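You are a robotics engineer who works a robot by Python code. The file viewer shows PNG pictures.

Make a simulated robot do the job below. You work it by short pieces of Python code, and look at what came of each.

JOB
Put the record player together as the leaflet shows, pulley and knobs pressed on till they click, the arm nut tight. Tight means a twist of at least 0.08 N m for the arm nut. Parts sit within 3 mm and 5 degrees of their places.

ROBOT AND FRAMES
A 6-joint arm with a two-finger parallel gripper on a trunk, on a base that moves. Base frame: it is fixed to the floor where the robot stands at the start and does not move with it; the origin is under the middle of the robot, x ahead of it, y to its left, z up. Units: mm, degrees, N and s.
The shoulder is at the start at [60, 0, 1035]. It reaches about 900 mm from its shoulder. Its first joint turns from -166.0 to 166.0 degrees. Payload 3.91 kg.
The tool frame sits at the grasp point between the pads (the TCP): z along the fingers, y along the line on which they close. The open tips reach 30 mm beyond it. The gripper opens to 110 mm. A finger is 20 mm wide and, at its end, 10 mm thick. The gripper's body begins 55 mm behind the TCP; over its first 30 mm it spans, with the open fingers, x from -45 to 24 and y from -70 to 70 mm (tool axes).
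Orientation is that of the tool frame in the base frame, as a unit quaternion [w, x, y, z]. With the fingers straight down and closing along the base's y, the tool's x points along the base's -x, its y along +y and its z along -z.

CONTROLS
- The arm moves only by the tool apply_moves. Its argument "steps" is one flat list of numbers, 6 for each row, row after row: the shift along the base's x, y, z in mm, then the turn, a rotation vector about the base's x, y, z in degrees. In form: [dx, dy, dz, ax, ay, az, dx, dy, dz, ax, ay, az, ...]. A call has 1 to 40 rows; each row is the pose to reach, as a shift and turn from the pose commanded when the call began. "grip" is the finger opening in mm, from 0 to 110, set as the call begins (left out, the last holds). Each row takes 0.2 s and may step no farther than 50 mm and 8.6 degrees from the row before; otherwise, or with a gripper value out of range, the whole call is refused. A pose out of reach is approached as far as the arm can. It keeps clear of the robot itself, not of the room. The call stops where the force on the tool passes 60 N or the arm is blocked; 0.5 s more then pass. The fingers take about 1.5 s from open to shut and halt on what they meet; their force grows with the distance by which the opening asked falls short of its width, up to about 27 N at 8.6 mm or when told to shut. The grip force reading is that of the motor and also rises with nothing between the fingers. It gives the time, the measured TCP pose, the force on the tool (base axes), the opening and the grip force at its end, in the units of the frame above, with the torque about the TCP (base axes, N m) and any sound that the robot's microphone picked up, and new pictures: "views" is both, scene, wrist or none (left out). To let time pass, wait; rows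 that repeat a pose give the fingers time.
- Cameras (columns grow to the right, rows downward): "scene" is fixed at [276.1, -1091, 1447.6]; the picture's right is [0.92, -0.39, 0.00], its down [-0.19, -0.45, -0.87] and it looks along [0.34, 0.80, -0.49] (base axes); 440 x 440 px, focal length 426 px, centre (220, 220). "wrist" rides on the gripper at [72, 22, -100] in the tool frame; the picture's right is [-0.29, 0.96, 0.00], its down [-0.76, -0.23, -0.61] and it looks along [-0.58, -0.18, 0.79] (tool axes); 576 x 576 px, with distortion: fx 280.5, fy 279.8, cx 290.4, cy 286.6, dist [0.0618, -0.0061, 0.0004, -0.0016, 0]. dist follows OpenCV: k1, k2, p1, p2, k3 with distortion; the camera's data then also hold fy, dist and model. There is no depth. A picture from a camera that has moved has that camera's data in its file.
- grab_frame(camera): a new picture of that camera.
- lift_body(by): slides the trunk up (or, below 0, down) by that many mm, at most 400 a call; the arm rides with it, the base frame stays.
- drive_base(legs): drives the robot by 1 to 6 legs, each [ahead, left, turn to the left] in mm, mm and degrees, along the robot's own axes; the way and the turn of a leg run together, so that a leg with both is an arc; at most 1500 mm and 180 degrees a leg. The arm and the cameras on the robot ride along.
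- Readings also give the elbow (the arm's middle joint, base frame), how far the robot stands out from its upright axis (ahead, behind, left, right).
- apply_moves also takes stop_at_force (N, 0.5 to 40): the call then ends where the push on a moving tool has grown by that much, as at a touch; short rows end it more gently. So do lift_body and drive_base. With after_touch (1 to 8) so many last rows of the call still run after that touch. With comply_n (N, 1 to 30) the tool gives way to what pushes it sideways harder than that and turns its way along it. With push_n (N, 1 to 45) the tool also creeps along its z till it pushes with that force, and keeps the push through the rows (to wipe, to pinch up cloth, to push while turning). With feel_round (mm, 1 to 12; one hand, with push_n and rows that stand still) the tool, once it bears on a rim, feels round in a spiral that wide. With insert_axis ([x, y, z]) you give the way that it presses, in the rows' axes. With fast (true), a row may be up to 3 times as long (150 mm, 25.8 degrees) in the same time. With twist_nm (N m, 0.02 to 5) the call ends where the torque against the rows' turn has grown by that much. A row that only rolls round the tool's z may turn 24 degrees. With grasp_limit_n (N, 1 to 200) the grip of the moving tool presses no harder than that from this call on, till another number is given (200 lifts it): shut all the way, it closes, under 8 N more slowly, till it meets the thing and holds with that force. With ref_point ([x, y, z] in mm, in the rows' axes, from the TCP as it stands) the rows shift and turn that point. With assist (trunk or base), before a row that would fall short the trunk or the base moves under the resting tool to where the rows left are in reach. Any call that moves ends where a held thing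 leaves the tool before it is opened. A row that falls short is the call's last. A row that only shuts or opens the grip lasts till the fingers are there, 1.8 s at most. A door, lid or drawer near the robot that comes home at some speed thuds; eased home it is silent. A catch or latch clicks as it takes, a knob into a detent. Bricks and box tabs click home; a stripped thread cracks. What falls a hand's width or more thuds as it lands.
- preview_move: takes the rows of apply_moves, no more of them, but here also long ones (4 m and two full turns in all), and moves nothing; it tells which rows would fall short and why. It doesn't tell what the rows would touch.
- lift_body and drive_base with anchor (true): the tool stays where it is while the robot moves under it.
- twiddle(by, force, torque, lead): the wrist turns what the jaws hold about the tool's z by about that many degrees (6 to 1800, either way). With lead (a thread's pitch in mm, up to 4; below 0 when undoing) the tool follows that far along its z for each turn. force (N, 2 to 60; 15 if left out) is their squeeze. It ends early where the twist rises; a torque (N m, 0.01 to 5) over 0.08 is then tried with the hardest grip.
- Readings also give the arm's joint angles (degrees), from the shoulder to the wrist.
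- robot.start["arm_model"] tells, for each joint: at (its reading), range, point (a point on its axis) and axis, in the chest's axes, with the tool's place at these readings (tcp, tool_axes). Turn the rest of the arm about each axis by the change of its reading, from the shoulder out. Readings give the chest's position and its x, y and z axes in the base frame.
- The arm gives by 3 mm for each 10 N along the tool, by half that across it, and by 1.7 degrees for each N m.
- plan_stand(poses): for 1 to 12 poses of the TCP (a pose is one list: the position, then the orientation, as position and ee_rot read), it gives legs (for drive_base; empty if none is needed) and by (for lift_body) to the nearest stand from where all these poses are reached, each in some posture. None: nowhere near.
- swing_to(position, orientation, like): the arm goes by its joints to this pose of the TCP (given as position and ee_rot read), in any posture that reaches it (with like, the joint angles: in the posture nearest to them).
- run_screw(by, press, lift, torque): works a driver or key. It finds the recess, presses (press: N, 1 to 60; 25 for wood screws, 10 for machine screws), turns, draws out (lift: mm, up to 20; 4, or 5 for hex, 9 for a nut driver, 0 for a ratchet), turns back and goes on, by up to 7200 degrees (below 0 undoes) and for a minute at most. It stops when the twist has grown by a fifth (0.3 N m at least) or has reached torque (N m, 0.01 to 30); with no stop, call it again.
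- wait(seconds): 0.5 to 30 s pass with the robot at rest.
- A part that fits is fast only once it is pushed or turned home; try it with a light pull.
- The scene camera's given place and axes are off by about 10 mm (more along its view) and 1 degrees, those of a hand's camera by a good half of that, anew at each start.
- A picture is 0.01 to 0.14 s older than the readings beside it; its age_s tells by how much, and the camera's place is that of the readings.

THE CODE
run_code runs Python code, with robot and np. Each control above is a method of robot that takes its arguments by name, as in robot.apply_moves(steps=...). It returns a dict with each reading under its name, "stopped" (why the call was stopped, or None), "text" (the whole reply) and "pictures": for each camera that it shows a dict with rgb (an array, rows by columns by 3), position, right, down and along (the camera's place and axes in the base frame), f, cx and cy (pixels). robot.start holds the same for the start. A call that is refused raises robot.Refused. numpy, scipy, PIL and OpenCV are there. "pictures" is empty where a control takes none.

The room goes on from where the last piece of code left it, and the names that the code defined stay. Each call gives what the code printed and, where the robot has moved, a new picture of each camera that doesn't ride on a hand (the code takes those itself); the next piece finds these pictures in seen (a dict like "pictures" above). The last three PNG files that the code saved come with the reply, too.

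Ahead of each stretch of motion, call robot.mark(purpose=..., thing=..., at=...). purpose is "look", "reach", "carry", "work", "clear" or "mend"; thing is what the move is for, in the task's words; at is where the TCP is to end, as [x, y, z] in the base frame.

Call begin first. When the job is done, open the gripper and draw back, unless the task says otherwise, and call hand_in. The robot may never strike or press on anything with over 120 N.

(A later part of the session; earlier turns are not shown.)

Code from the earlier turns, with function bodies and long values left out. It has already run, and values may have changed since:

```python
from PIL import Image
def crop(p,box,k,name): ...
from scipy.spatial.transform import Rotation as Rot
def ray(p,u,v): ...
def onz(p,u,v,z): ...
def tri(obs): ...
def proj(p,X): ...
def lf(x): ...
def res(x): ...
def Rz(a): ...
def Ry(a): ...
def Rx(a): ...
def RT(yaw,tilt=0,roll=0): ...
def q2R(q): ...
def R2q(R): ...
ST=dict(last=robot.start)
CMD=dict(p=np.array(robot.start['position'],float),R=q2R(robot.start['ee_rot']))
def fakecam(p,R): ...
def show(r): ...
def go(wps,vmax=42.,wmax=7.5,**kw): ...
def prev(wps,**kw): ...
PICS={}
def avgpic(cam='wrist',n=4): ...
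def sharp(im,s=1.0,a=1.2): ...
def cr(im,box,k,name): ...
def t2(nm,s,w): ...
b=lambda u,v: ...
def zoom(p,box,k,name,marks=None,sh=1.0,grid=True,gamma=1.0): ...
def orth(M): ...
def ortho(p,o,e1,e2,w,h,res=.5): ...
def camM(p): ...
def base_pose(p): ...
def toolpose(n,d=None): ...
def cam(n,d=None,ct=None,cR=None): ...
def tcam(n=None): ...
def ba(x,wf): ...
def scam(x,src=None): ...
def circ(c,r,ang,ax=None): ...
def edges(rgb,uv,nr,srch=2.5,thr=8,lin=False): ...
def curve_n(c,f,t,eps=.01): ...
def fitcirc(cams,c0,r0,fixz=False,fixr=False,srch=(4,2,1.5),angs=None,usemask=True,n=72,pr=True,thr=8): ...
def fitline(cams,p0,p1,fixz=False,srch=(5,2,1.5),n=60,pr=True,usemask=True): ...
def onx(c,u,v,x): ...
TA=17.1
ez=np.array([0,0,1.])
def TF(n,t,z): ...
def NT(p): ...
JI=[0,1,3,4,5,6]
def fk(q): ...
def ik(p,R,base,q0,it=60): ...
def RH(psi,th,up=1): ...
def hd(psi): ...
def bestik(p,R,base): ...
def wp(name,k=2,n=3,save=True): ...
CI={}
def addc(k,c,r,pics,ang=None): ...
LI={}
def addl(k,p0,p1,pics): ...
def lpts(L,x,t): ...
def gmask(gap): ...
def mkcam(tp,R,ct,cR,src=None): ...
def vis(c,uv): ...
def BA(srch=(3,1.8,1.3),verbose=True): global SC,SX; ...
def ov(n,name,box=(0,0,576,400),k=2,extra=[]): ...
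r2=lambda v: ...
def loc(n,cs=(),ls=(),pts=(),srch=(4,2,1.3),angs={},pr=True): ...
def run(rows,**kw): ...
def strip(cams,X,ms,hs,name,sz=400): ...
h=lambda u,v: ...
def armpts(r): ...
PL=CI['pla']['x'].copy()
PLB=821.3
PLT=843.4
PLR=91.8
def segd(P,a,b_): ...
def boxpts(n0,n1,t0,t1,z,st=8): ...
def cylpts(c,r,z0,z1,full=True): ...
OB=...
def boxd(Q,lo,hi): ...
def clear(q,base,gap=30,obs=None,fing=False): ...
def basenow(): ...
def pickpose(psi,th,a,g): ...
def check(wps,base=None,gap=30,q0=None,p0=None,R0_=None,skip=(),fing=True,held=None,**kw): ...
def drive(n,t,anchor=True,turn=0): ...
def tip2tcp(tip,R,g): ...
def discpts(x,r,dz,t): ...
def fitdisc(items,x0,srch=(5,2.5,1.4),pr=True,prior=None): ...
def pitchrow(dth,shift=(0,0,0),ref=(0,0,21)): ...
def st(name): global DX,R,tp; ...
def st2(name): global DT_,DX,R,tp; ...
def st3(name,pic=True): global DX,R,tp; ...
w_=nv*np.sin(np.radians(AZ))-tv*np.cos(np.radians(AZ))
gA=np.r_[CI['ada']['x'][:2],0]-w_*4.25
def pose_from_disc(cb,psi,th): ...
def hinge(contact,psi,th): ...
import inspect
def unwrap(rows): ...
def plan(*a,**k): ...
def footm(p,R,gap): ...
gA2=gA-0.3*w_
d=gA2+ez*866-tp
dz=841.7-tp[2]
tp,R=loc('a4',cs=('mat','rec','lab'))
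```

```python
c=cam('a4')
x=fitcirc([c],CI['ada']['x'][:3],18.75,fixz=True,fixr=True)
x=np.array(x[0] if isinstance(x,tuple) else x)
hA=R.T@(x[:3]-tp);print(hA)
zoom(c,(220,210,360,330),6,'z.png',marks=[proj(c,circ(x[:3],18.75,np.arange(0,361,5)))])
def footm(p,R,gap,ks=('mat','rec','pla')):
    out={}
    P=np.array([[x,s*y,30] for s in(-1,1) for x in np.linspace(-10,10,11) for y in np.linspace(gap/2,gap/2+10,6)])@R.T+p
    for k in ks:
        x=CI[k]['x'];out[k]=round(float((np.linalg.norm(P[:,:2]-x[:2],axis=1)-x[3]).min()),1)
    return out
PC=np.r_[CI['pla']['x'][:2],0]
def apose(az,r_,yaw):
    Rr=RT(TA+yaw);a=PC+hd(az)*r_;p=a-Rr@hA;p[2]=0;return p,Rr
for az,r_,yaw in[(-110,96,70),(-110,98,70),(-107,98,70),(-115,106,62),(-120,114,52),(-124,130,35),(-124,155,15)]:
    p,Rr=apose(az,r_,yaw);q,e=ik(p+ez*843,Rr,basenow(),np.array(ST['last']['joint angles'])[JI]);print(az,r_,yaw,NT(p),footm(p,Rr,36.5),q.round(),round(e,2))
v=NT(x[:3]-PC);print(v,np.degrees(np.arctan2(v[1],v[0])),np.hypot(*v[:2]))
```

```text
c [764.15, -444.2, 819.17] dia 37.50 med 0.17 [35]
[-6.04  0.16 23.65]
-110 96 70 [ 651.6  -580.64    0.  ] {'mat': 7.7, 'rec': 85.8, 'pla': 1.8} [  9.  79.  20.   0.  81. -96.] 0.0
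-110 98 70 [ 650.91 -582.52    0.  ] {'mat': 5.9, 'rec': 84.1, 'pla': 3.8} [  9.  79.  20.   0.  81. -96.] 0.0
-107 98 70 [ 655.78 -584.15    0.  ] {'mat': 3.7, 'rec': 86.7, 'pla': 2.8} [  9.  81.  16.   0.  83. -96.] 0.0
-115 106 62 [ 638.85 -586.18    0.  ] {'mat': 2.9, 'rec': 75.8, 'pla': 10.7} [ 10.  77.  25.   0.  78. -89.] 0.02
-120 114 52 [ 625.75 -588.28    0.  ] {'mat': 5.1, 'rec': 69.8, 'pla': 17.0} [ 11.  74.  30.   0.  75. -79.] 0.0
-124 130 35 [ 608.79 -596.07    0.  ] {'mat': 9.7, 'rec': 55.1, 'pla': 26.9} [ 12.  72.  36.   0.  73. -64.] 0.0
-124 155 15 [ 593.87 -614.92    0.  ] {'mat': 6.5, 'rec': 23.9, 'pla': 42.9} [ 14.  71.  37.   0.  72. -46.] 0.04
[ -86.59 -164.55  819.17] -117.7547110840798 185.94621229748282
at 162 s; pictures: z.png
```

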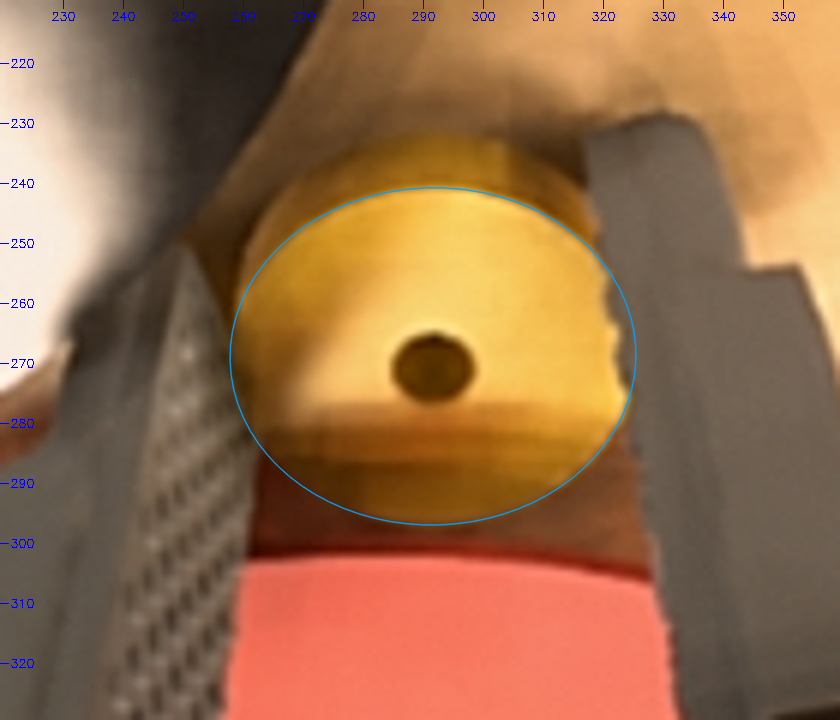

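```python
off=CMD['p']-tp
z0=CMD['p'][2]
W=[]
for (az,r_,yaw),dz in zip([(-121.5,171,-2),(-124.5,153,15),(-124,130,35),(-120,114,52)],[2,3,3,2]):
    p,Rr=apose(az,r_,yaw);W.append((p+ez*(z0+dz),Rr))
rows=plan(W,vmax=10,wmax=7)
for rw in rows: print(footm(CMD['p']+rw[:3],Rot.from_rotvec(np.radians(rw[3:])).as_matrix()@CMD['R'],36.5),end=' ')
print()
r=run(rows,stop_at_force=3)
c=wp('a5');tp,R=loc('a5',cs=('mat','rec','lab','pla','plb'));print(footm(tp,R,36.5),tp+R@hA)
```

```text
{'mat': 3.0, 'rec': 2.9, 'pla': 63.2} {'mat': 5.4, 'rec': 6.1, 'pla': 56.0} {'mat': 6.1, 'rec': 11.5, 'pla': 50.0} {'mat': 6.4, 'rec': 18.2, 'pla': 45.2} {'mat': 7.8, 'rec': 25.4, 'pla': 41.0} {'mat': 6.9, 'rec': 35.4, 'pla': 35.9} {'mat': 7.5, 'rec': 45.8, 'pla': 31.2} {'mat': 9.7, 'rec': 55.5, 'pla': 26.8} {'mat': 7.5, 'rec': 63.5, 'pla': 23.1} {'mat': 5.5, 'rec': 68.0, 'pla': 19.3} {'mat': 5.1, 'rec': 69.8, 'pla': 17.0} 
t 165.3 p [771.7, -378.1, 844.8] F [-0.2, 0.3, -0.4] M [-0.02, 0.01, -0.03] gap 35.8 gf 26.0 J [10.7, 74.5, 0.0, 29.6, 0.4, 75.9, -79.4] | stop: None
   > joints allow a turn about the tool's z of: [250.0, -90.0]
   cmd-meas [-0.63 -0.18  0.6 ] [-0.51 -0.07  0.04]
loc a5 [-0.26, 0.93, -0.83, -0.01, -0.01, 0.05] tcp [771.76, -377.5, 843.69] n [30, 11, 0, 4, 10] med 0.19 true-cmd [0.69, 0.78, -1.71]
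{'mat': 5.3, 'rec': 71.0, 'pla': 15.8} [ 773.76 -371.62  820.08]
at 165 s; pictures: scene, a5.png
```

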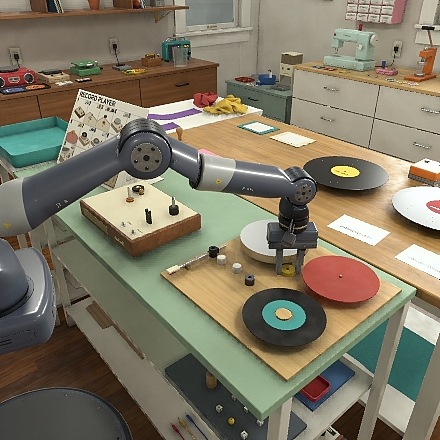

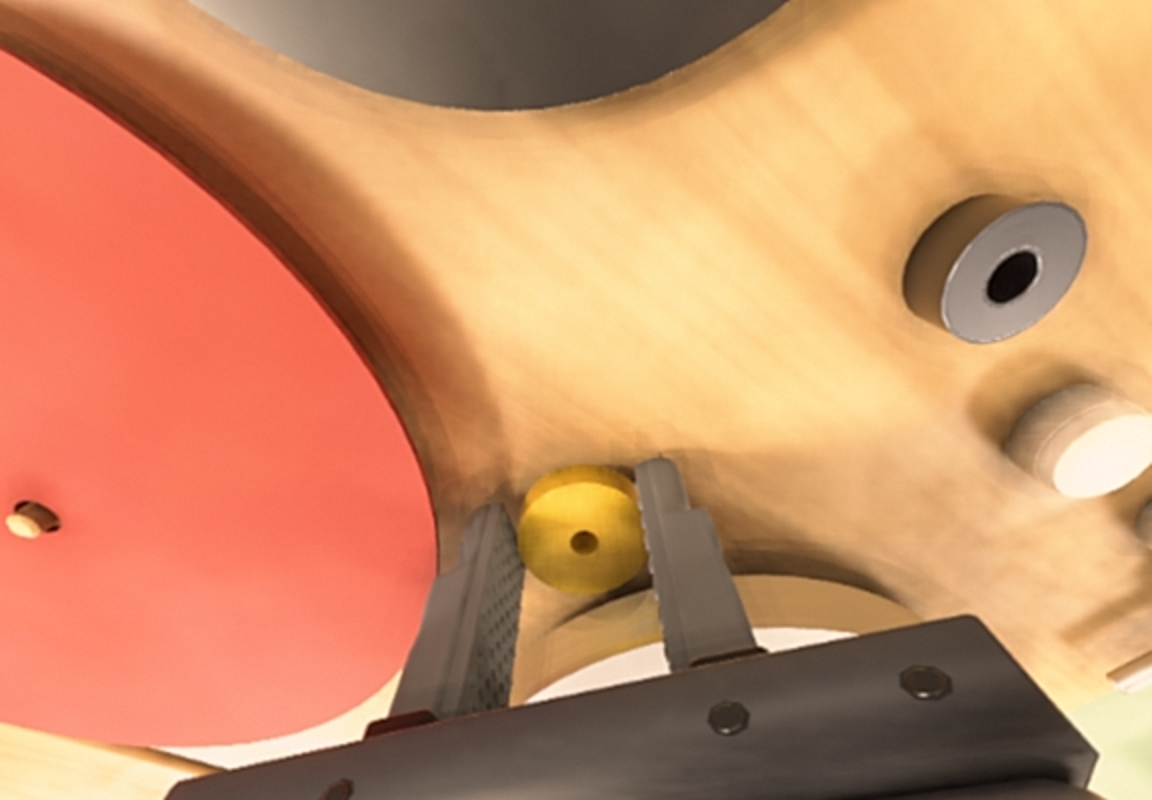

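```python
off=CMD['p']-tp;off[:2]*=.5
W=[]
for (az,r_,yaw),dz in zip([(-115,104,62),(-109,98,71)],[843.5,843.3]):
    p,Rr=apose(az,r_,yaw);W.append((p+ez*dz+off,Rr))
rows=plan(W,vmax=7,wmax=5)
for rw in rows: print(footm(CMD['p']-off+rw[:3],Rot.from_rotvec(np.radians(rw[3:])).as_matrix()@CMD['R'],36.5),end=' ')
print()
r=run(rows,stop_at_force=2.5)
c=wp('a6');tp,R=loc('a6',cs=('mat','rec','lab','pla','plb','cwh','kB'));print(footm(tp,R,36.5),tp+R@hA)
v=NT(tp+R@hA-PC);print(np.degrees(np.arctan2(v[1],v[0])),np.hypot(*v[:2]))
```

```text
{'mat': 4.5, 'rec': 72.0, 'pla': 14.6} {'mat': 4.1, 'rec': 75.5, 'pla': 10.8} {'mat': 4.3, 'rec': 79.1, 'pla': 7.6} {'mat': 4.9, 'rec': 82.6, 'pla': 5.1} {'mat': 5.5, 'rec': 84.6, 'pla': 3.8} 
t 167.0 p [795.6, -364.0, 845.9] F [-0.7, 0.6, 0.1] M [0.02, -0.02, 0.01] gap 35.8 gf 26.2 J [9.2, 80.7, 0.0, 16.6, 0.2, 82.8, -97.0] | stop: None
   > joints allow a turn about the tool's z of: [270.0, -70.0]
   cmd-meas [-0.71 -1.84 -0.89] [-0.09 -0.24  0.04]
loc a6 [-0.1, -0.42, -0.65, -0.01, -0.03, 0.07] tcp [796.34, -364.89, 844.65] n [27, 0, 0, 2, 7, 9, 24] med 0.2 true-cmd [1.45, 0.95, -0.37]
{'mat': 5.7, 'rec': 85.6, 'pla': 3.0} [ 796.28 -358.78  821.01]
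-108.41897782794642 97.3522743071593
at 167 s; pictures: scene, a6.png
```

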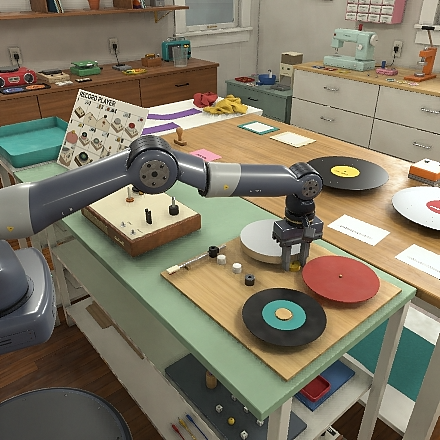

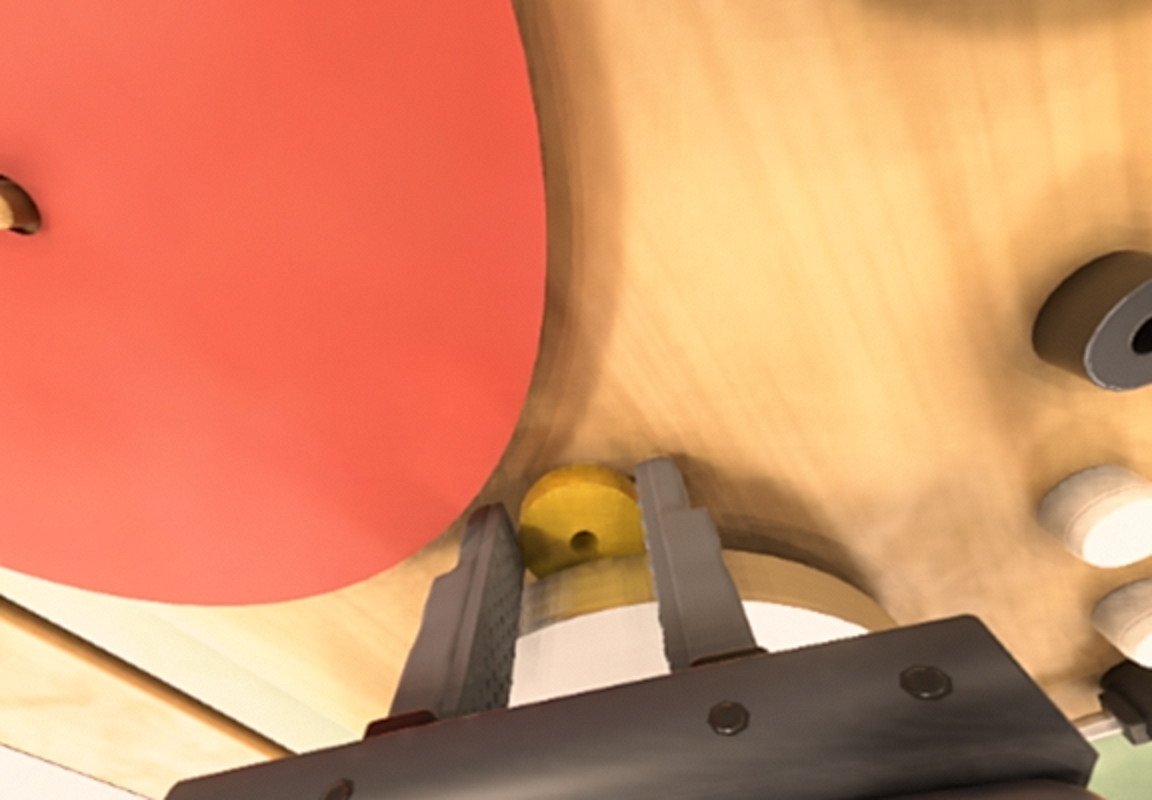

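```python
ADA2=tp+R@hA;ADA2[2]=819.2
print(ST['last']['stands out'],PL,PLB,PLT,PLR)
def RS(psi,th): return RH(psi,th,-1)
def fpose(B,psi,th,a,g):
    R=RS(psi,th);return np.array(B)+R[:,2]*(a-30)-R[:,1]*g/2,R
PSI=-88
B0=PC+ez*821.3-hd(PSI)*92
def Bof(thp,psi=PSI):
    t=np.radians(thp);L=max((846.5-819.2-92*np.sin(t))/np.cos(t),0)
    far=92*np.cos(min(t,np.radians(17.3)))-L*np.sin(t)
    return PC+hd(psi)*(far-184*np.cos(t))+ez*(819.2+184*np.sin(t))
OBs=dict(OB);OB.pop('ada',None)
b=basenow();q=np.array(ST['last']['joint angles'])[JI]
q,e=ik(*fpose(B0+ez*60,PSI,60,7,40),b,q)
for B,th,a,g in[(B0,35,-15,40),(B0,35,7,40),(B0,33,7,40),(B0,31,7,40),(Bof(5),28,7,40),(Bof(11),22,7,40),(Bof(11),22,27,40),(Bof(11),20,27,40),(Bof(13),19,27,26),(Bof(19),19,27,21),(Bof(40),40,27,21),(Bof(60),60,27,21),(Bof(70),70,27,21)]:
    p,Rr=fpose(B,PSI,th,a,g);q,e=ik(p,Rr,b,q);cl=clear(q,b,g,fing=True)
    print(th,a,NT(p).round(1),q.round(),round(e,1),{k:v for k,v in cl.items() if v[0]<25 and k!='pla'})
```

```text
[793.0, 296.0, 296.0, 296.0] [ 798.53 -261.46  843.43   91.97] 821.3 843.4 91.8
35 -15 [ 682.2 -367.4  863.5] [-24.  77.  37. -56.  81.  23.] 0.0 {'plinth': (23.8, 'cam'), 'table': (21.7, 'fing'), 'board': (14.2, 'fing')}
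35 7 [ 682.9 -385.4  850.9] [-23.  78.  37. -56.  79.  23.] 0.0 {'plinth': (11.3, 'cam'), 'table': (9.1, 'fing'), 'board': (2.7, 'fing')}
33 7 [ 682.8 -384.4  850.6] [-23.  79.  37. -58.  80.  24.] 0.0 {'plinth': (7.0, 'cam'), 'table': (9.1, 'fing'), 'board': (2.4, 'fing')}
31 7 [ 682.8 -383.3  850.3] [-24.  80.  36. -60.  81.  25.] 0.0 {'plinth': (2.6, 'cam'), 'table': (9.0, 'fing'), 'board': (2.1, 'fing')}
28 7 [ 682.7 -380.5  863.7] [-24.  79.  36. -62.  83.  25.] 0.0 {'plinth': (10.0, 'cam'), 'pivot': (24.6, 'cam'), 'table': (22.9, 'fing'), 'board': (15.0, 'fing')}
22 7 [ 682.6 -378.7  881.5] [-25.  80.  36. -67.  86.  26.] 0.0 {'plinth': (15.3, 'cam'), 'pivot': (23.9, 'cam')}
22 27 [ 683.3 -397.3  874. ] [-24.  80.  36. -68.  85.  26.] 0.0 {'plinth': (7.8, 'cam')}
20 27 [ 683.3 -396.6  874.1] [-24.  81.  36. -70.  86.  27.] 0.0 {'plinth': (3.7, 'cam')}
19 27 [ 683.2 -395.   873.9] [-24.  81.  35. -71.  86.  27.] 0.0 {'plinth': (1.4, 'cam')}
19 27 [ 683.4 -399.2  890. ] [-24.  79.  36. -71.  86.  26.] 0.0 {'plinth': (17.6, 'cam')}
40 27 [ 684.6 -436.1  947.4] [-17.  67.  39. -51.  79.  12.] 0.0 {}
60 27 [ 686.5 -488.1  986.4] [ -8.  65.  29. -30.  81.  -8.] 0.0 {}
70 27 [ 687.5 -518.4  998.5] [ -3.  69.  17. -19.  89. -17.] 0.0 {}
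at 167 s; pictures: none, as the robot has not moved
```

```python
r=run([[0,0,-1,0,0,0],[0,0,-2.2,0,0,0]],stop_at_force=2)
r=run([[0,0,0,0,0,0]],grip=43)
p1,R1=fpose(B0,PSI,35,-14,43)
W=[(CMD['p']+[-2,-2,48],None),(TF(660,-470,915),RS(-75,75)@Rz(0)),(TF(676,-385,905),RS(PSI,48)),(TF(681,-358,882),RS(PSI,37)),(p1+ez*1,R1)]
check(W,gap=43,vmax=35);prev(W,vmax=35)
```

```text
t 167.8 p [794.9, -364.3, 844.2] F [-0.7, 0.5, 1.9] M [-0.02, 0.01, -0.01] gap 35.7 gf 26.0 J [9.2, 80.3, 0.0, 17.6, 0.2, 82.1, -96.9] | stop: None
   > joints allow a turn about the tool's z of: [270.0, -70.0]
   cmd-meas [-0.01 -1.54 -1.39] [-0.   -0.16  0.04]
t 168.4 p [796.8, -364.9, 843.1] F [0.5, 0.3, -0.7] M [0.02, -0.02, 0.05] gap 42.5 gf 0.1 J [9.2, 80.7, 0.0, 16.8, 0.1, 82.6, -96.9] | stop: None
   > mean force: [-0.07, -0.12, 0.72]
   > joints allow a turn about the tool's z of: [270.0, -70.0]
   cmd-meas [-1.91 -0.94 -0.29] [-0.09 -0.24  0.04]
17 rows, ik err 0.0, max dq 10 end q [-24.  77.  37. -56.  81.  23.] {'plinth': (25.6, 'cam', 16), 'pivot': (26.9, 'cam', 15), 'table': (22.2, 'fing', 16), 'board': (14.3, 'fing', 16), 'mat': (3.8, 'fing', 0), 'pla': (2.1, 'fing', 16)}
every row is in reach
at 168 s; pictures: scene
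```

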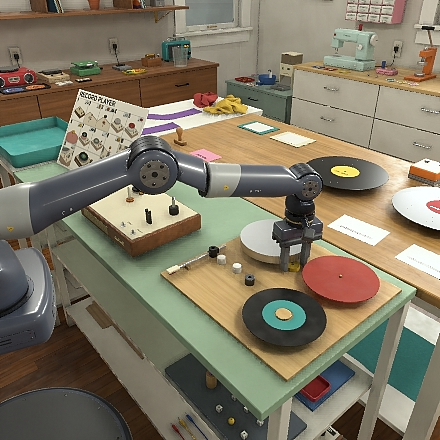

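```python
robot.mark(purpose='reach',thing='platter',at=[float(x) for x in fpose(B0,PSI,35,7,43)[0]])
W[0]=(CMD['p']+[-2.5,-1,50],None)
r=go(W,vmax=35,grip=43)
c=wp('p1');tp,R=loc('p1',cs=('mat','rec','lab','pla','plb','cwh','kA','kB'))
c=cam('p1')
zoom(c,(100,60,480,380),3,'z.png',marks=[proj(c,circ(CI[k]['x'][:3],CI[k]['x'][3],np.arange(0,361,5))) for k in ('pla','plb','mat','rec')]+[proj(c,circ(ADA2,18.75,np.arange(0,361,5)))]);
```

```text
t 172.8 p [759.7, -152.2, 865.0] F [-1.2, 0.2, 0.7] M [0.01, 0.0, -0.03] gap 42.5 gf 0.0 J [-24.2, 76.7, 0.0, 37.5, -56.0, 80.3, 23.1] | stop: None
   > joints allow a turn about the tool's z of: [150.0, -190.0]
   cmd-meas [0.96 0.09 0.15] [ 0.07  0.21 -0.47]
loc p1 [0.32, -0.88, -0.33, 0.06, 0.05, 0.09] tcp [759.58, -152.2, 864.02] n [56, 24, 21, 60, 23, 0, 0, 0] med 0.2 true-cmd [-1.09, -0.09, -1.13]
at 173 s; pictures: scene, p1.png, z.png
```

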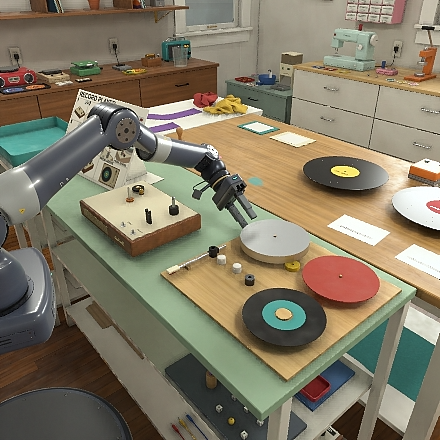

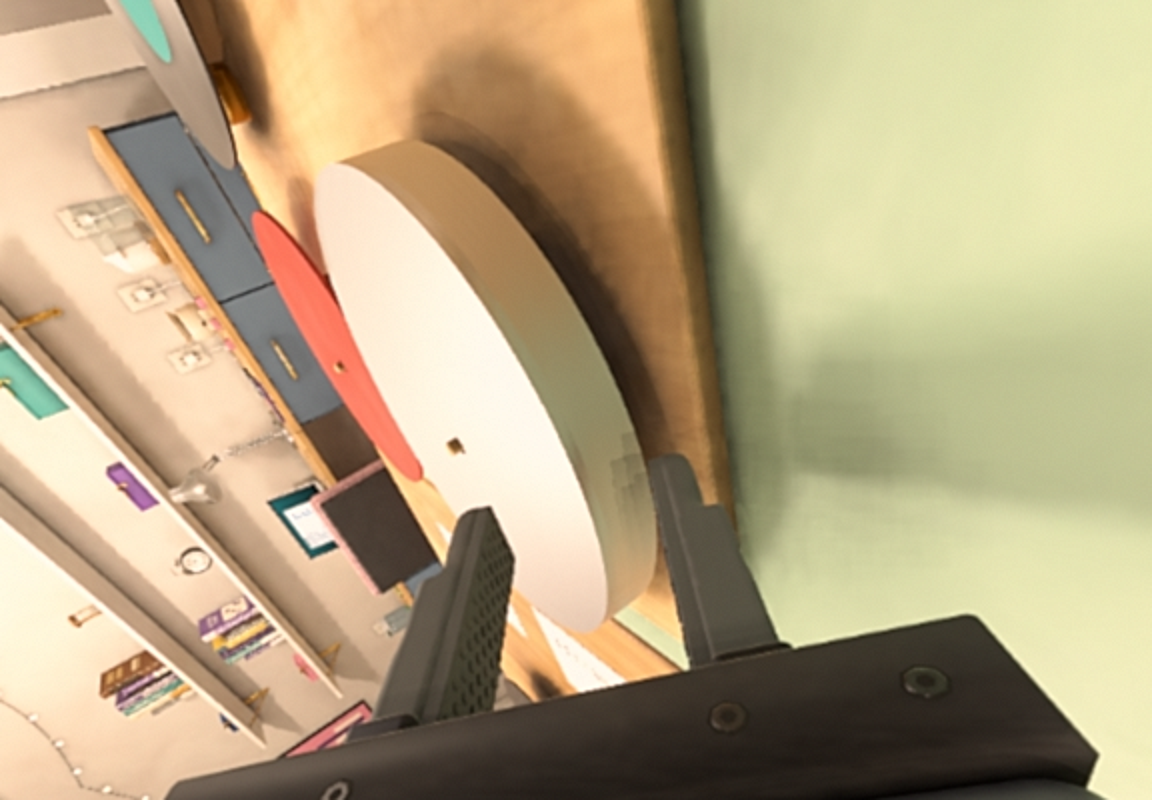

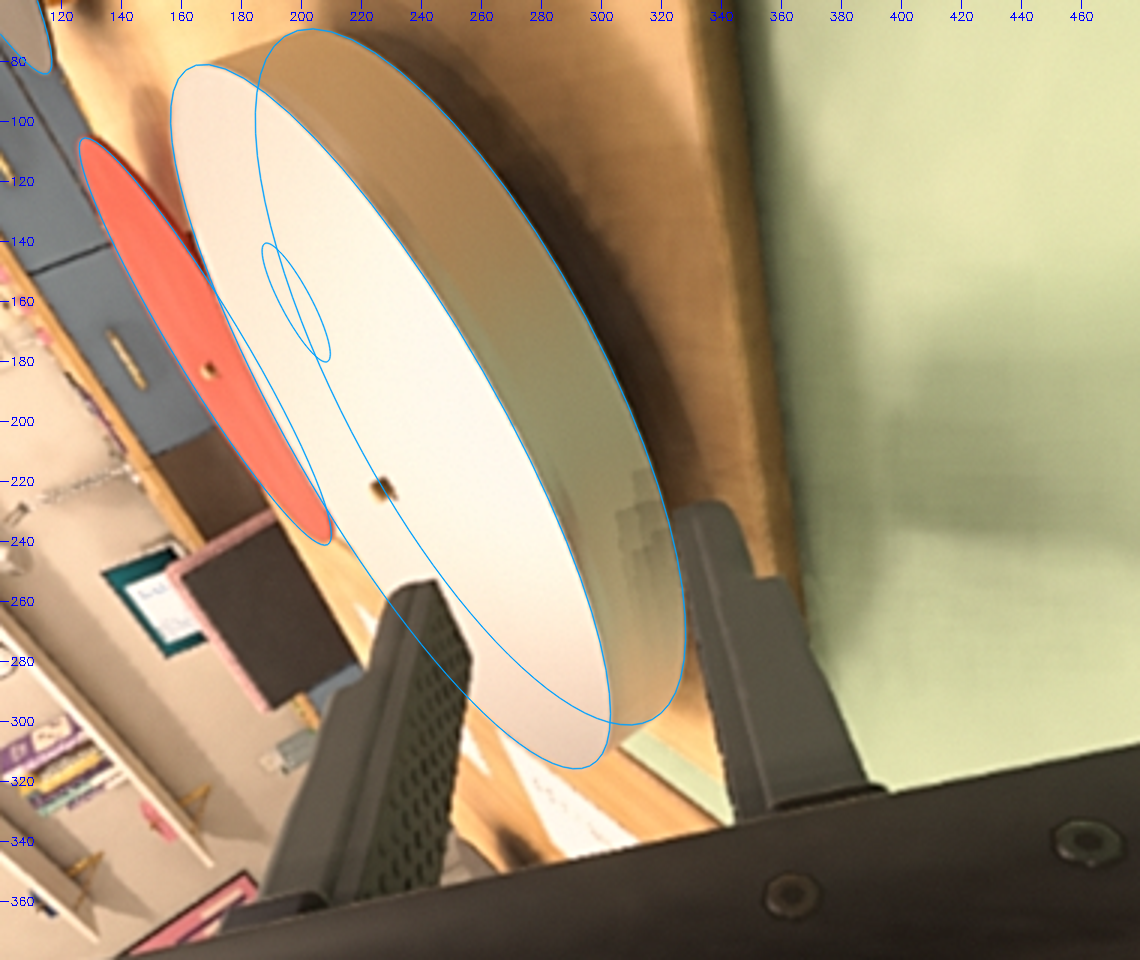

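```python
G=42.5
def ltip(tp,R,g=None): return tp+R@np.array([0,(G if g is None else g)/2,30])
def uz(P): return r2([ (P-B0)@hd(PSI),(P-B0)@hd(PSI+90),P[2]])
lt=ltip(tp,R);print(uz(lt))
t1=B0+hd(PSI)*-6+ez*(819.5-821.3);t2=B0+hd(PSI)*-2.5+ez*(817.9-821.3)
r=run([np.r_[(t1-lt)*.5,0,0,0],np.r_[t1-lt,0,0,0],np.r_[t2-lt,0,0,0]],stop_at_force=2.5)
c=wp('p2',save=False);tp,R=loc('p2',cs=('mat','pla','plb'));print(uz(ltip(tp,R)))
```

```text
[-11.59, -0.86, 829.41]
t 173.8 p [764.7, -160.4, 853.4] F [0.0, 0.4, -0.8] M [0.03, -0.01, 0.03] gap 42.5 gf 0.1 J [-23.3, 78.1, 0.0, 36.7, -56.3, 79.3, 23.1] | stop: None
   > joints allow a turn about the tool's z of: [150.0, -190.0]
   cmd-meas [-0.24 -0.03  0.24] [ 0.06  0.26 -0.37]
loc p2 [-0.77, -0.75, -0.16, 0.12, 0.03, 0.03] tcp [764.59, -161.04, 852.62] n [55, 59, 32] med 0.15 true-cmd [0.13, -0.61, -1.02]
[-1.63, 0.99, 818.0]
at 174 s; pictures: scene
```

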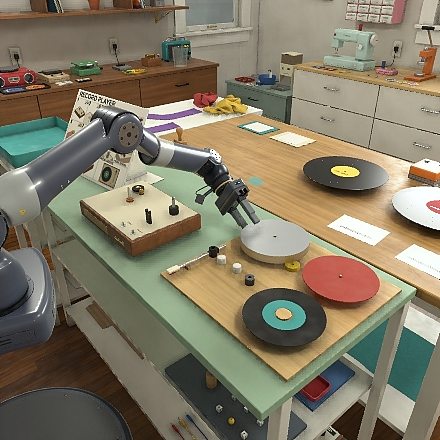

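```python
lt=ltip(tp,R)
robot.mark(purpose='work',thing='platter (tip it off its stand pin)',at=[float(x) for x in fpose(Bof(19),PSI,19,27,21)[0]])
s=hd(PSI)
r=run([np.r_[s*4-ez*.3,0,0,0],np.r_[s*8.3-ez*.3,0,0,0],np.r_[s*9.3+ez*2,0,0,0],np.r_[s*9.5+ez*6,0,0,0]],stop_at_force=5)
c=wp('p3',save=False);tp,R=loc('p3',cs=('mat','rec'),ls=('bl',));print(uz(ltip(tp,R)))
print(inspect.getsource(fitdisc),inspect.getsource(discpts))
```

```text
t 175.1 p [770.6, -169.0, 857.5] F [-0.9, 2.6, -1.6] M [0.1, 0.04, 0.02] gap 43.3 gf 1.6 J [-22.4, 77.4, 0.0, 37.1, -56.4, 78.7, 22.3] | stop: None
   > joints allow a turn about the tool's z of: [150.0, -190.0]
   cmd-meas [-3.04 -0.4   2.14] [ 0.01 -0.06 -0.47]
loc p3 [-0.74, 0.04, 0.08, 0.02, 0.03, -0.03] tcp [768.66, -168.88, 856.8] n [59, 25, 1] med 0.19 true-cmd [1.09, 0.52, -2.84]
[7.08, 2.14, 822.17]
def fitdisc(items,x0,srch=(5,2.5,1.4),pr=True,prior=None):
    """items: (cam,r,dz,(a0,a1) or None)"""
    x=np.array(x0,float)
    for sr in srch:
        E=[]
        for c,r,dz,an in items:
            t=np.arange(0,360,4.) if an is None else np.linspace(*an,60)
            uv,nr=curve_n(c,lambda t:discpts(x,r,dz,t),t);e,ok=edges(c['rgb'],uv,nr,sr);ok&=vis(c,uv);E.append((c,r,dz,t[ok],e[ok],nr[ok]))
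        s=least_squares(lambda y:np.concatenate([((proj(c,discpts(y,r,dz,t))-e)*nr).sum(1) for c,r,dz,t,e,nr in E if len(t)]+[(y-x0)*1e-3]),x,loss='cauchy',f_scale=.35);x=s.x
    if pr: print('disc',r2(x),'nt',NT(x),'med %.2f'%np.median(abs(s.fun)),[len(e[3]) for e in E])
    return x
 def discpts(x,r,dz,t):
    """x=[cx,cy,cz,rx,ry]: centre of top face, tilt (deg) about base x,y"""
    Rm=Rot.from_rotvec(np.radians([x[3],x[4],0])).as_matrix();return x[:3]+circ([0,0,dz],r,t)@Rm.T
at 175 s; pictures: scene
```

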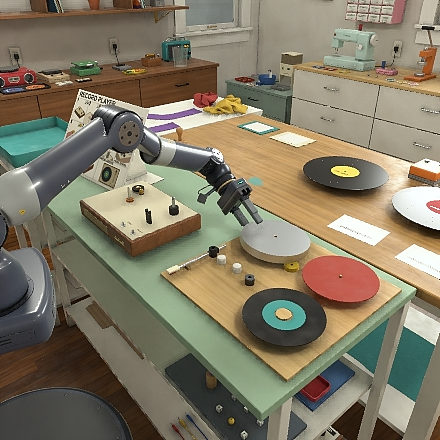

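```python
def platpose(n,thp,x0=None,save='z.png',box=(100,40,480,380),psi=None,srch=(5,2.5,1.4)):
    psi=PSI if psi is None else psi
    c=cam(n);ax=np.cross(ez,hd(psi))
    if x0 is None:
        Rp=RS(psi,thp);ct=Bof(thp)+Rp[:,2]*92-Rp[:,1]*22.1;x0=np.r_[ct,(ax*thp)[:2]]
    a0=np.degrees(np.arctan2(*(c['position']-x0[:3])[[1,0]]))
    nrm=Rot.from_rotvec(np.radians([x0[3],x0[4],0])).as_matrix()[:,2];h=(c['position']-x0[:3])@nrm
    items=[(c,92,0,None if h>3 else(a0-55,a0+55)),(c,92,-22.1,(a0-55,a0+55) if h>-25 else None)]
    x=fitdisc(items,x0,srch=srch)
    Rm=Rot.from_rotvec(np.radians([x[3],x[4],0])).as_matrix();tp,R=toolpose(n)
    dz=Rm@hd(psi);B=x[:3]-dz*92-Rm[:,2]*22.1;lt=ltip(tp,R,PICS[n]['gap'])
    print('tilt',r2([x[3:5]@ax[:2],x[3:5]@hd(psi)[:2]]),'B',uz(B),'far',uz(B+dz*184),'a',r2((lt-B)@R[:,2]),'padgap',r2((lt-B)@R[:,1]),'top centre in tool',r2(R.T@(x[:3]-tp)),'normal in tool',r2(R.T@Rm[:,2]),'cam h',r2(h))
    if save: zoom(c,box,3,save,marks=[proj(c,discpts(x,92,dz_,np.arange(0,361,5.))) for dz_ in(0,-22.1)]+[proj(c,circ(ADA2,18.75,np.arange(0,361,5)))])
    return x
xp=platpose('p3',2.3)
```

```text
disc [800.07, -262.49, 843.79, 1.14, 5.23] nt [ 687.52 -486.14  843.79] med 0.05 [75, 36]
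tilt [2.78, -4.57] B [0.52, -0.46, 826.25] far [184.3, -0.82, 817.32] a 7.73 padgap -0.05 top centre in tool [1.66, -46.1, 88.27] normal in tool [-0.08, -0.84, -0.53] cam h 44.56
at 175 s; pictures: z.png
```

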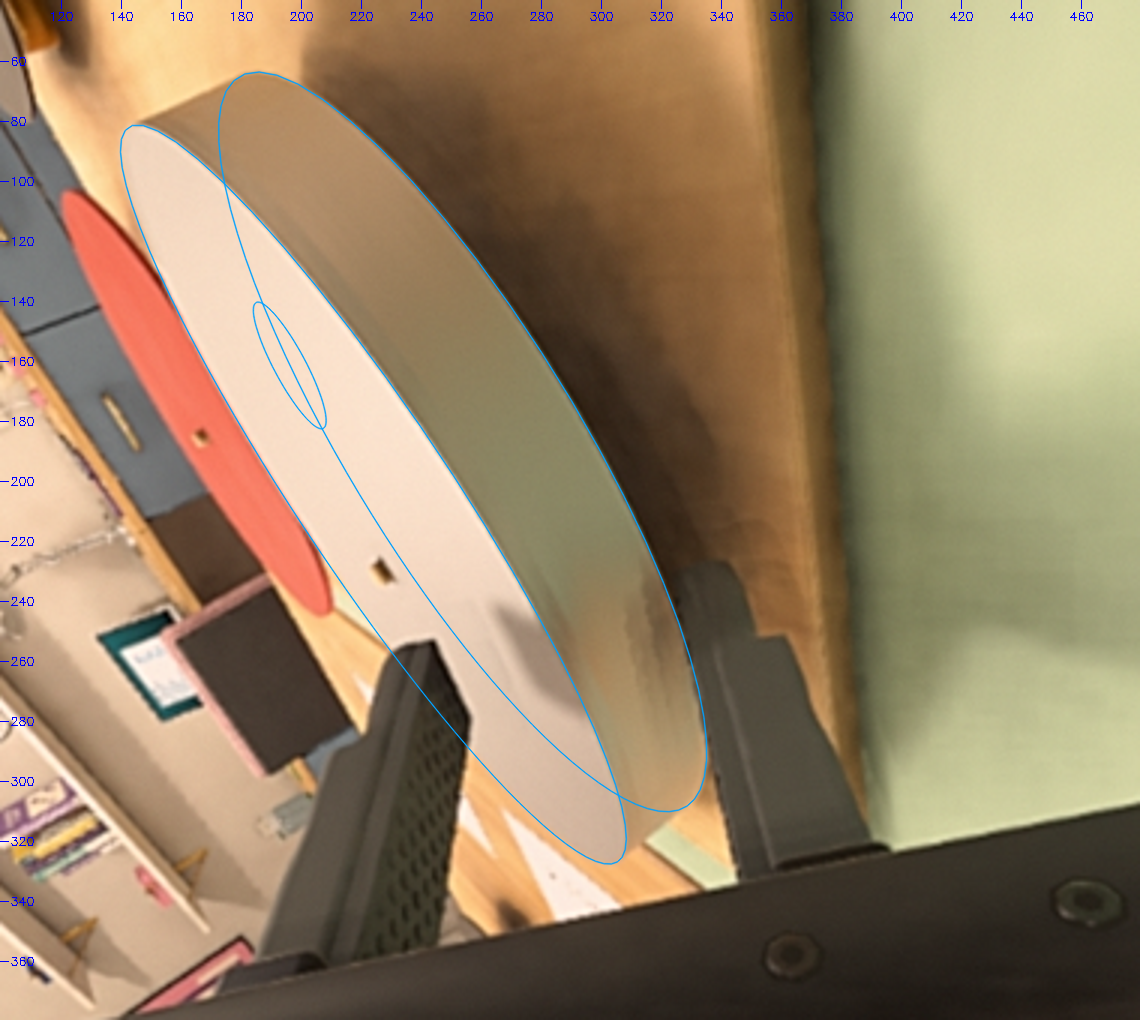

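```python
r=run([np.r_[s*3-ez*2,0,0,0],np.r_[s*6-ez*4,0,0,0],np.r_[s*10.5-ez*4,0,0,0]],stop_at_force=3.5)
c=wp('p4',save=False);tp,R=loc('p4',cs=('mat','rec'));print(uz(ltip(tp,R)))
xp=platpose('p4',3,x0=xp)
```

```text
t 176.2 p [769.8, -171.1, 856.6] F [0.4, 0.6, -0.7] M [0.02, 0.0, -0.02] gap 42.7 gf 0.6 J [-22.3, 77.6, 0.0, 37.1, -56.4, 78.5, 22.3] | stop: stopped in row 3: the force on the tool changed by as much as was asked; the commanded pose now lies on the row's line, as far along as the tool got
   > joints allow a turn about the tool's z of: [150.0, -190.0]
   > stopped in row 3: the force on the tool changed by as much as was asked; the commanded pose now lies on the row's line, as far along as the tool got
   cmd-meas [-1.25 -1.16  1.02] [-0.1   0.02 -0.53]
loc p4 [-0.65, 0.02, 0.0, 0.02, 0.03, -0.02] tcp [768.9, -170.84, 855.27] n [55, 24] med 0.21 true-cmd [0.34, 1.42, -2.35]
[8.93, 1.72, 820.61]
disc [800.08, -263.33, 843.73, 1.24, 3.64] nt [ 687.28 -486.95  843.73] med 0.06 [71, 38]
tilt [2.36, -3.03] B [1.45, -0.22, 825.47] far [185.3, -0.42, 817.89] a 8.93 padgap -0.26 top centre in tool [1.58, -46.84, 86.4] normal in tool [-0.05, -0.84, -0.54] cam h 36.37
at 176 s; pictures: scene, z.png
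```

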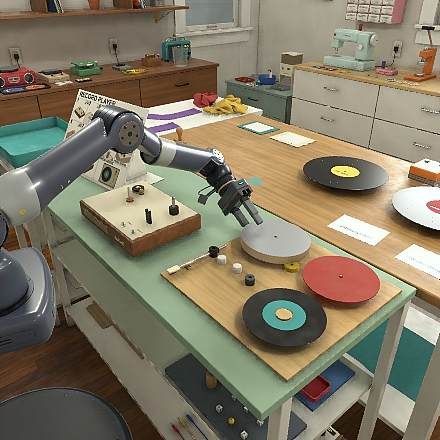

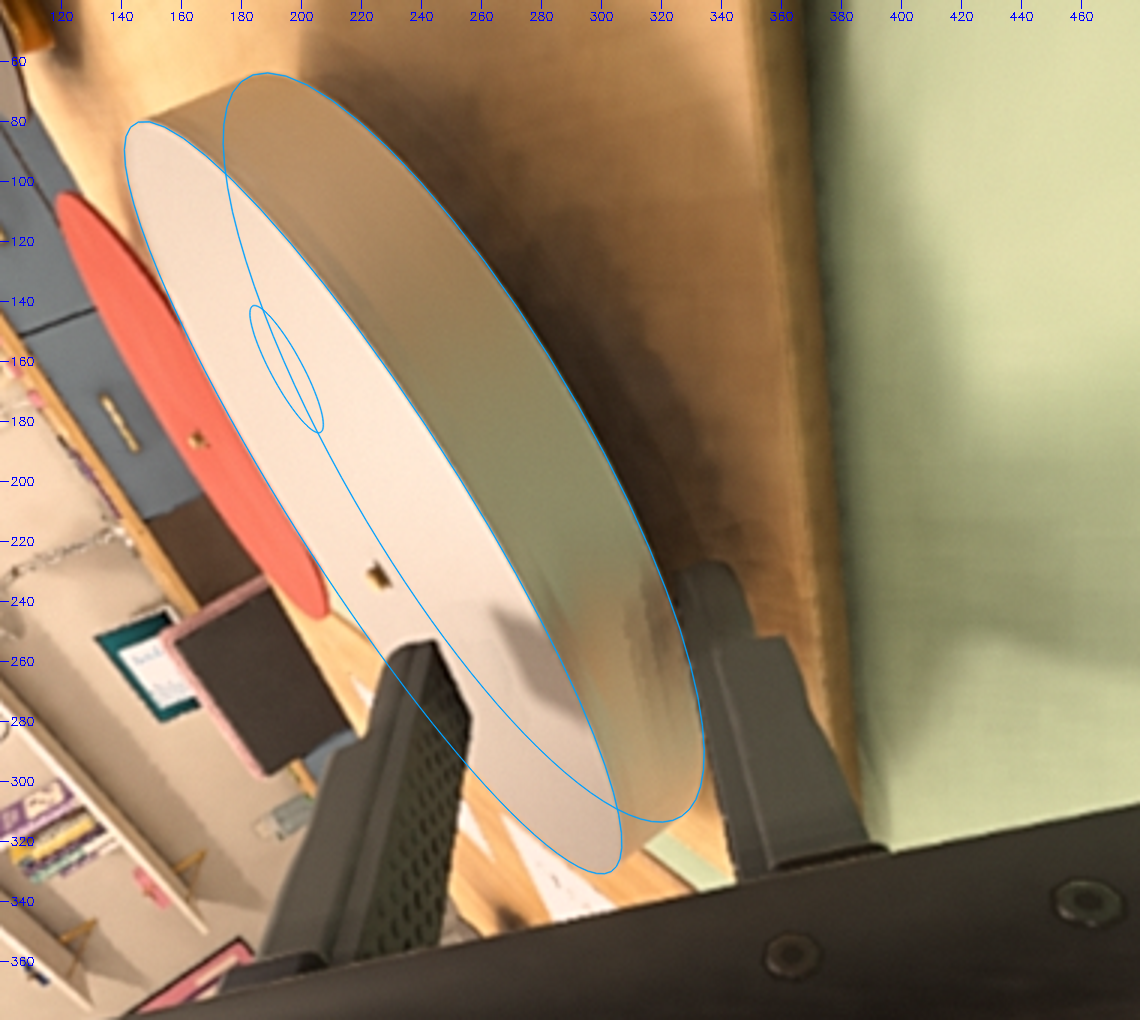

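```python
r=run([np.r_[-s*2+ez*1,0,0,0]])
r=run([np.r_[-s*1,0,0,0],np.r_[-s*1.8,0,0,0],np.r_[-s*1.8,0,0,0],np.r_[-s*1.8,0,0,0]],grip=0,grasp_limit_n=7)
c=wp('p5',save=False);tp,R=loc('p5',cs=('mat','rec'));print(uz(ltip(tp,R,PICS['p5']['gap'])))
xp=platpose('p5',4)
```

```text
t 176.6 p [768.7, -169.0, 855.2] F [-0.4, -0.2, -0.7] M [0.03, 0.01, 0.01] gap 42.7 gf 0.4 J [-22.4, 77.6, 0.0, 37.2, -56.5, 78.6, 22.5] | stop: None
   > joints allow a turn about the tool's z of: [150.0, -190.0]
   cmd-meas [-0.8  -1.37  3.42] [-0.1   0.02 -0.53]
t 178.6 p [767.5, -166.3, 855.5] F [-0.9, 3.5, 0.4] M [0.0, 0.06, 0.02] gap 30.8 gf 6.9 J [-22.7, 77.7, 0.0, 36.8, -56.2, 79.2, 22.3] | stop: None
   > mean force: [-0.57, 3.1, -0.08]
   > joints allow a turn about the tool's z of: [150.0, -190.0]
   cmd-meas [-0.19 -2.37  3.12] [ 0.05 -0.26 -0.37]
loc p5 [-0.23, 0.1, -0.39, 0.05, 0.04, 0.0] tcp [767.02, -166.79, 855.02] n [55, 23] med 0.24 true-cmd [-0.29, 1.88, -3.6]
[7.93, 1.13, 825.17]
disc [801.12, -264.84, 845.05, 2.17, 4.53] nt [ 687.83 -488.69  845.05] med 0.06 [71, 37]
tilt [3.53, -3.57] B [2.86, 0.15, 828.7] far [186.51, -0.21, 817.37] a 6.18 padgap -0.04 top centre in tool [0.23, -51.51, 90.67] normal in tool [-0.06, -0.85, -0.52] cam h 34.29
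at 179 s; pictures: scene, z.png
```

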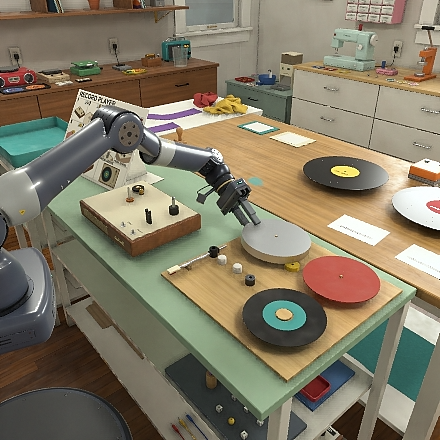

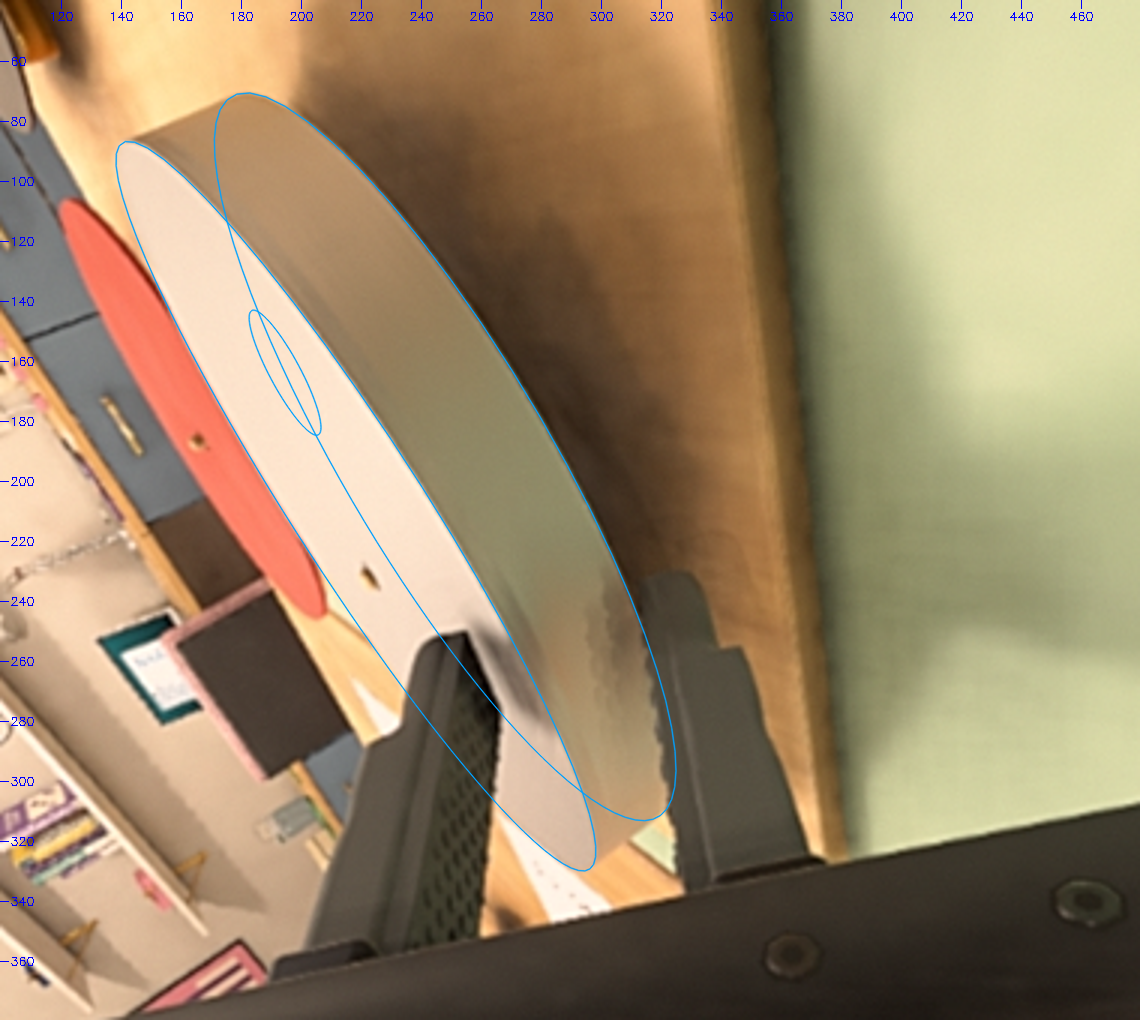

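```python
ims=[]
for n in('p1','p3','p4','p5'):
    c=cam(n);pin=np.r_[PC[:2],846.5];uv=proj(c,pin)[0]
    a=zoom(c,(uv[0]-15,uv[1]-15,uv[0]+15,uv[1]+15),10,None,marks=[uv,proj(c,circ(pin,2.5,np.arange(0,361,20)))],grid=False)
    L=LI['bl'];P=lpts(L,L['x'],np.linspace(0,1.0,60));uv=proj(c,TF(660,NT(P[-1])[1],P[-1][2]))[0]
    b_=zoom(c,(uv[0]-15,uv[1]-15,uv[0]+15,uv[1]+15),10,None,marks=[proj(c,np.array([TF(n_,NT(P[-1])[1],P[-1][2]) for n_ in(630,660,690)]))],grid=False)
    ims.append(np.vstack([a[:300,:300],b_[:300,:300]]))
Image.fromarray(np.hstack(ims)).save('z.png');print(NT(P[0]),NT(P[-1]))
```

```text
[ 400.   -380.96  808.  ] [ 600.   -380.03  808.  ]
at 179 s; pictures: z.png
```

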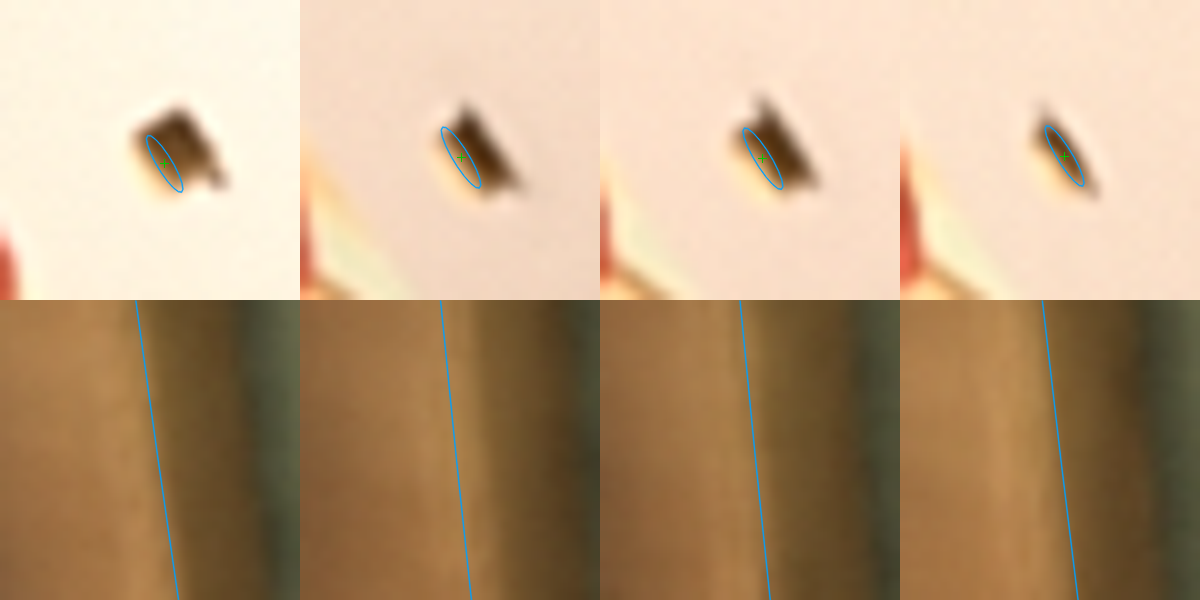

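```python
UP=94.3
def Bof(thp,psi=PSI):
    t=np.radians(thp);L=max((846.5-819.2-92*np.sin(t))/np.cos(t),0)
    far=92*np.cos(min(t,np.radians(17.3)))-L*np.sin(t)+UP-92
    return PC+hd(psi)*(far-184*np.cos(t))+ez*(818.5+184*np.sin(t))
def gof(phi,a): f=np.radians(phi);return (22.1+a*np.sin(f))/np.cos(f)
off=CMD['p']-tp;off-=s*(off@s)*.7;offR=CMD['R']@R.T
print(off)
W=[]
for thp,th in[(5.5,31.5),(8,27)]:
    p,Rr=fpose(Bof(thp),PSI,th,6.5,gof(th-thp,6.5));W.append((p+off,Rr))
rows=plan(W,vmax=5,wmax=2.5);print(rows)
r=run(rows,grip=0,grasp_limit_n=12,stop_at_force=7)
c=wp('p6',save=False);tp,R=loc('p6',cs=('mat','rec'));print(uz(ltip(tp,R,PICS['p6']['gap'])))
xp=platpose('p6',8)
```

```text
[-0.14 -0.64  3.6 ]
[[-0.79  1.28  1.43 -0.96 -0.33  0.  ]
 [-2.37  3.85  4.28 -2.77 -0.96  0.  ]
 [-3.11  5.32  7.06 -4.72 -1.64  0.  ]
 [-3.43  6.24  9.8  -6.61 -2.29  0.  ]
 [-3.6   6.71 11.17 -7.56 -2.62  0.  ]]
t 180.1 p [763.5, -161.1, 868.9] F [1.7, -1.5, -1.1] M [-0.07, -0.01, 0.01] gap 25.3 gf 10.7 J [-24.6, 79.4, 0.0, 35.9, -63.5, 83.5, 25.4] | stop: None
   > joints allow a turn about the tool's z of: [140.0, -190.0]
   cmd-meas [ 0.22 -0.86  0.89] [ 0.34  0.25 -0.19]
loc p6 [0.35, 0.4, -1.26, 0.09, 0.04, 0.03] tcp [764.78, -160.52, 866.88] n [56, 22] med 0.2 true-cmd [1.07, 1.45, -2.91]
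[6.67, 1.28, 842.08]
disc [800.67, -264.17, 853.41, 7.7, 2.58] nt [ 687.6  -487.92  853.41] med 0.06 [61, 35]
tilt [8.12, 0.08] B [1.06, 1.16, 844.52] far [183.22, 1.18, 818.54] a 6.1 padgap -0.34 top centre in tool [0.5, -37.35, 104.01] normal in tool [0.0, -0.95, -0.32] cam h 8.92
at 180 s; pictures: scene, z.png
```

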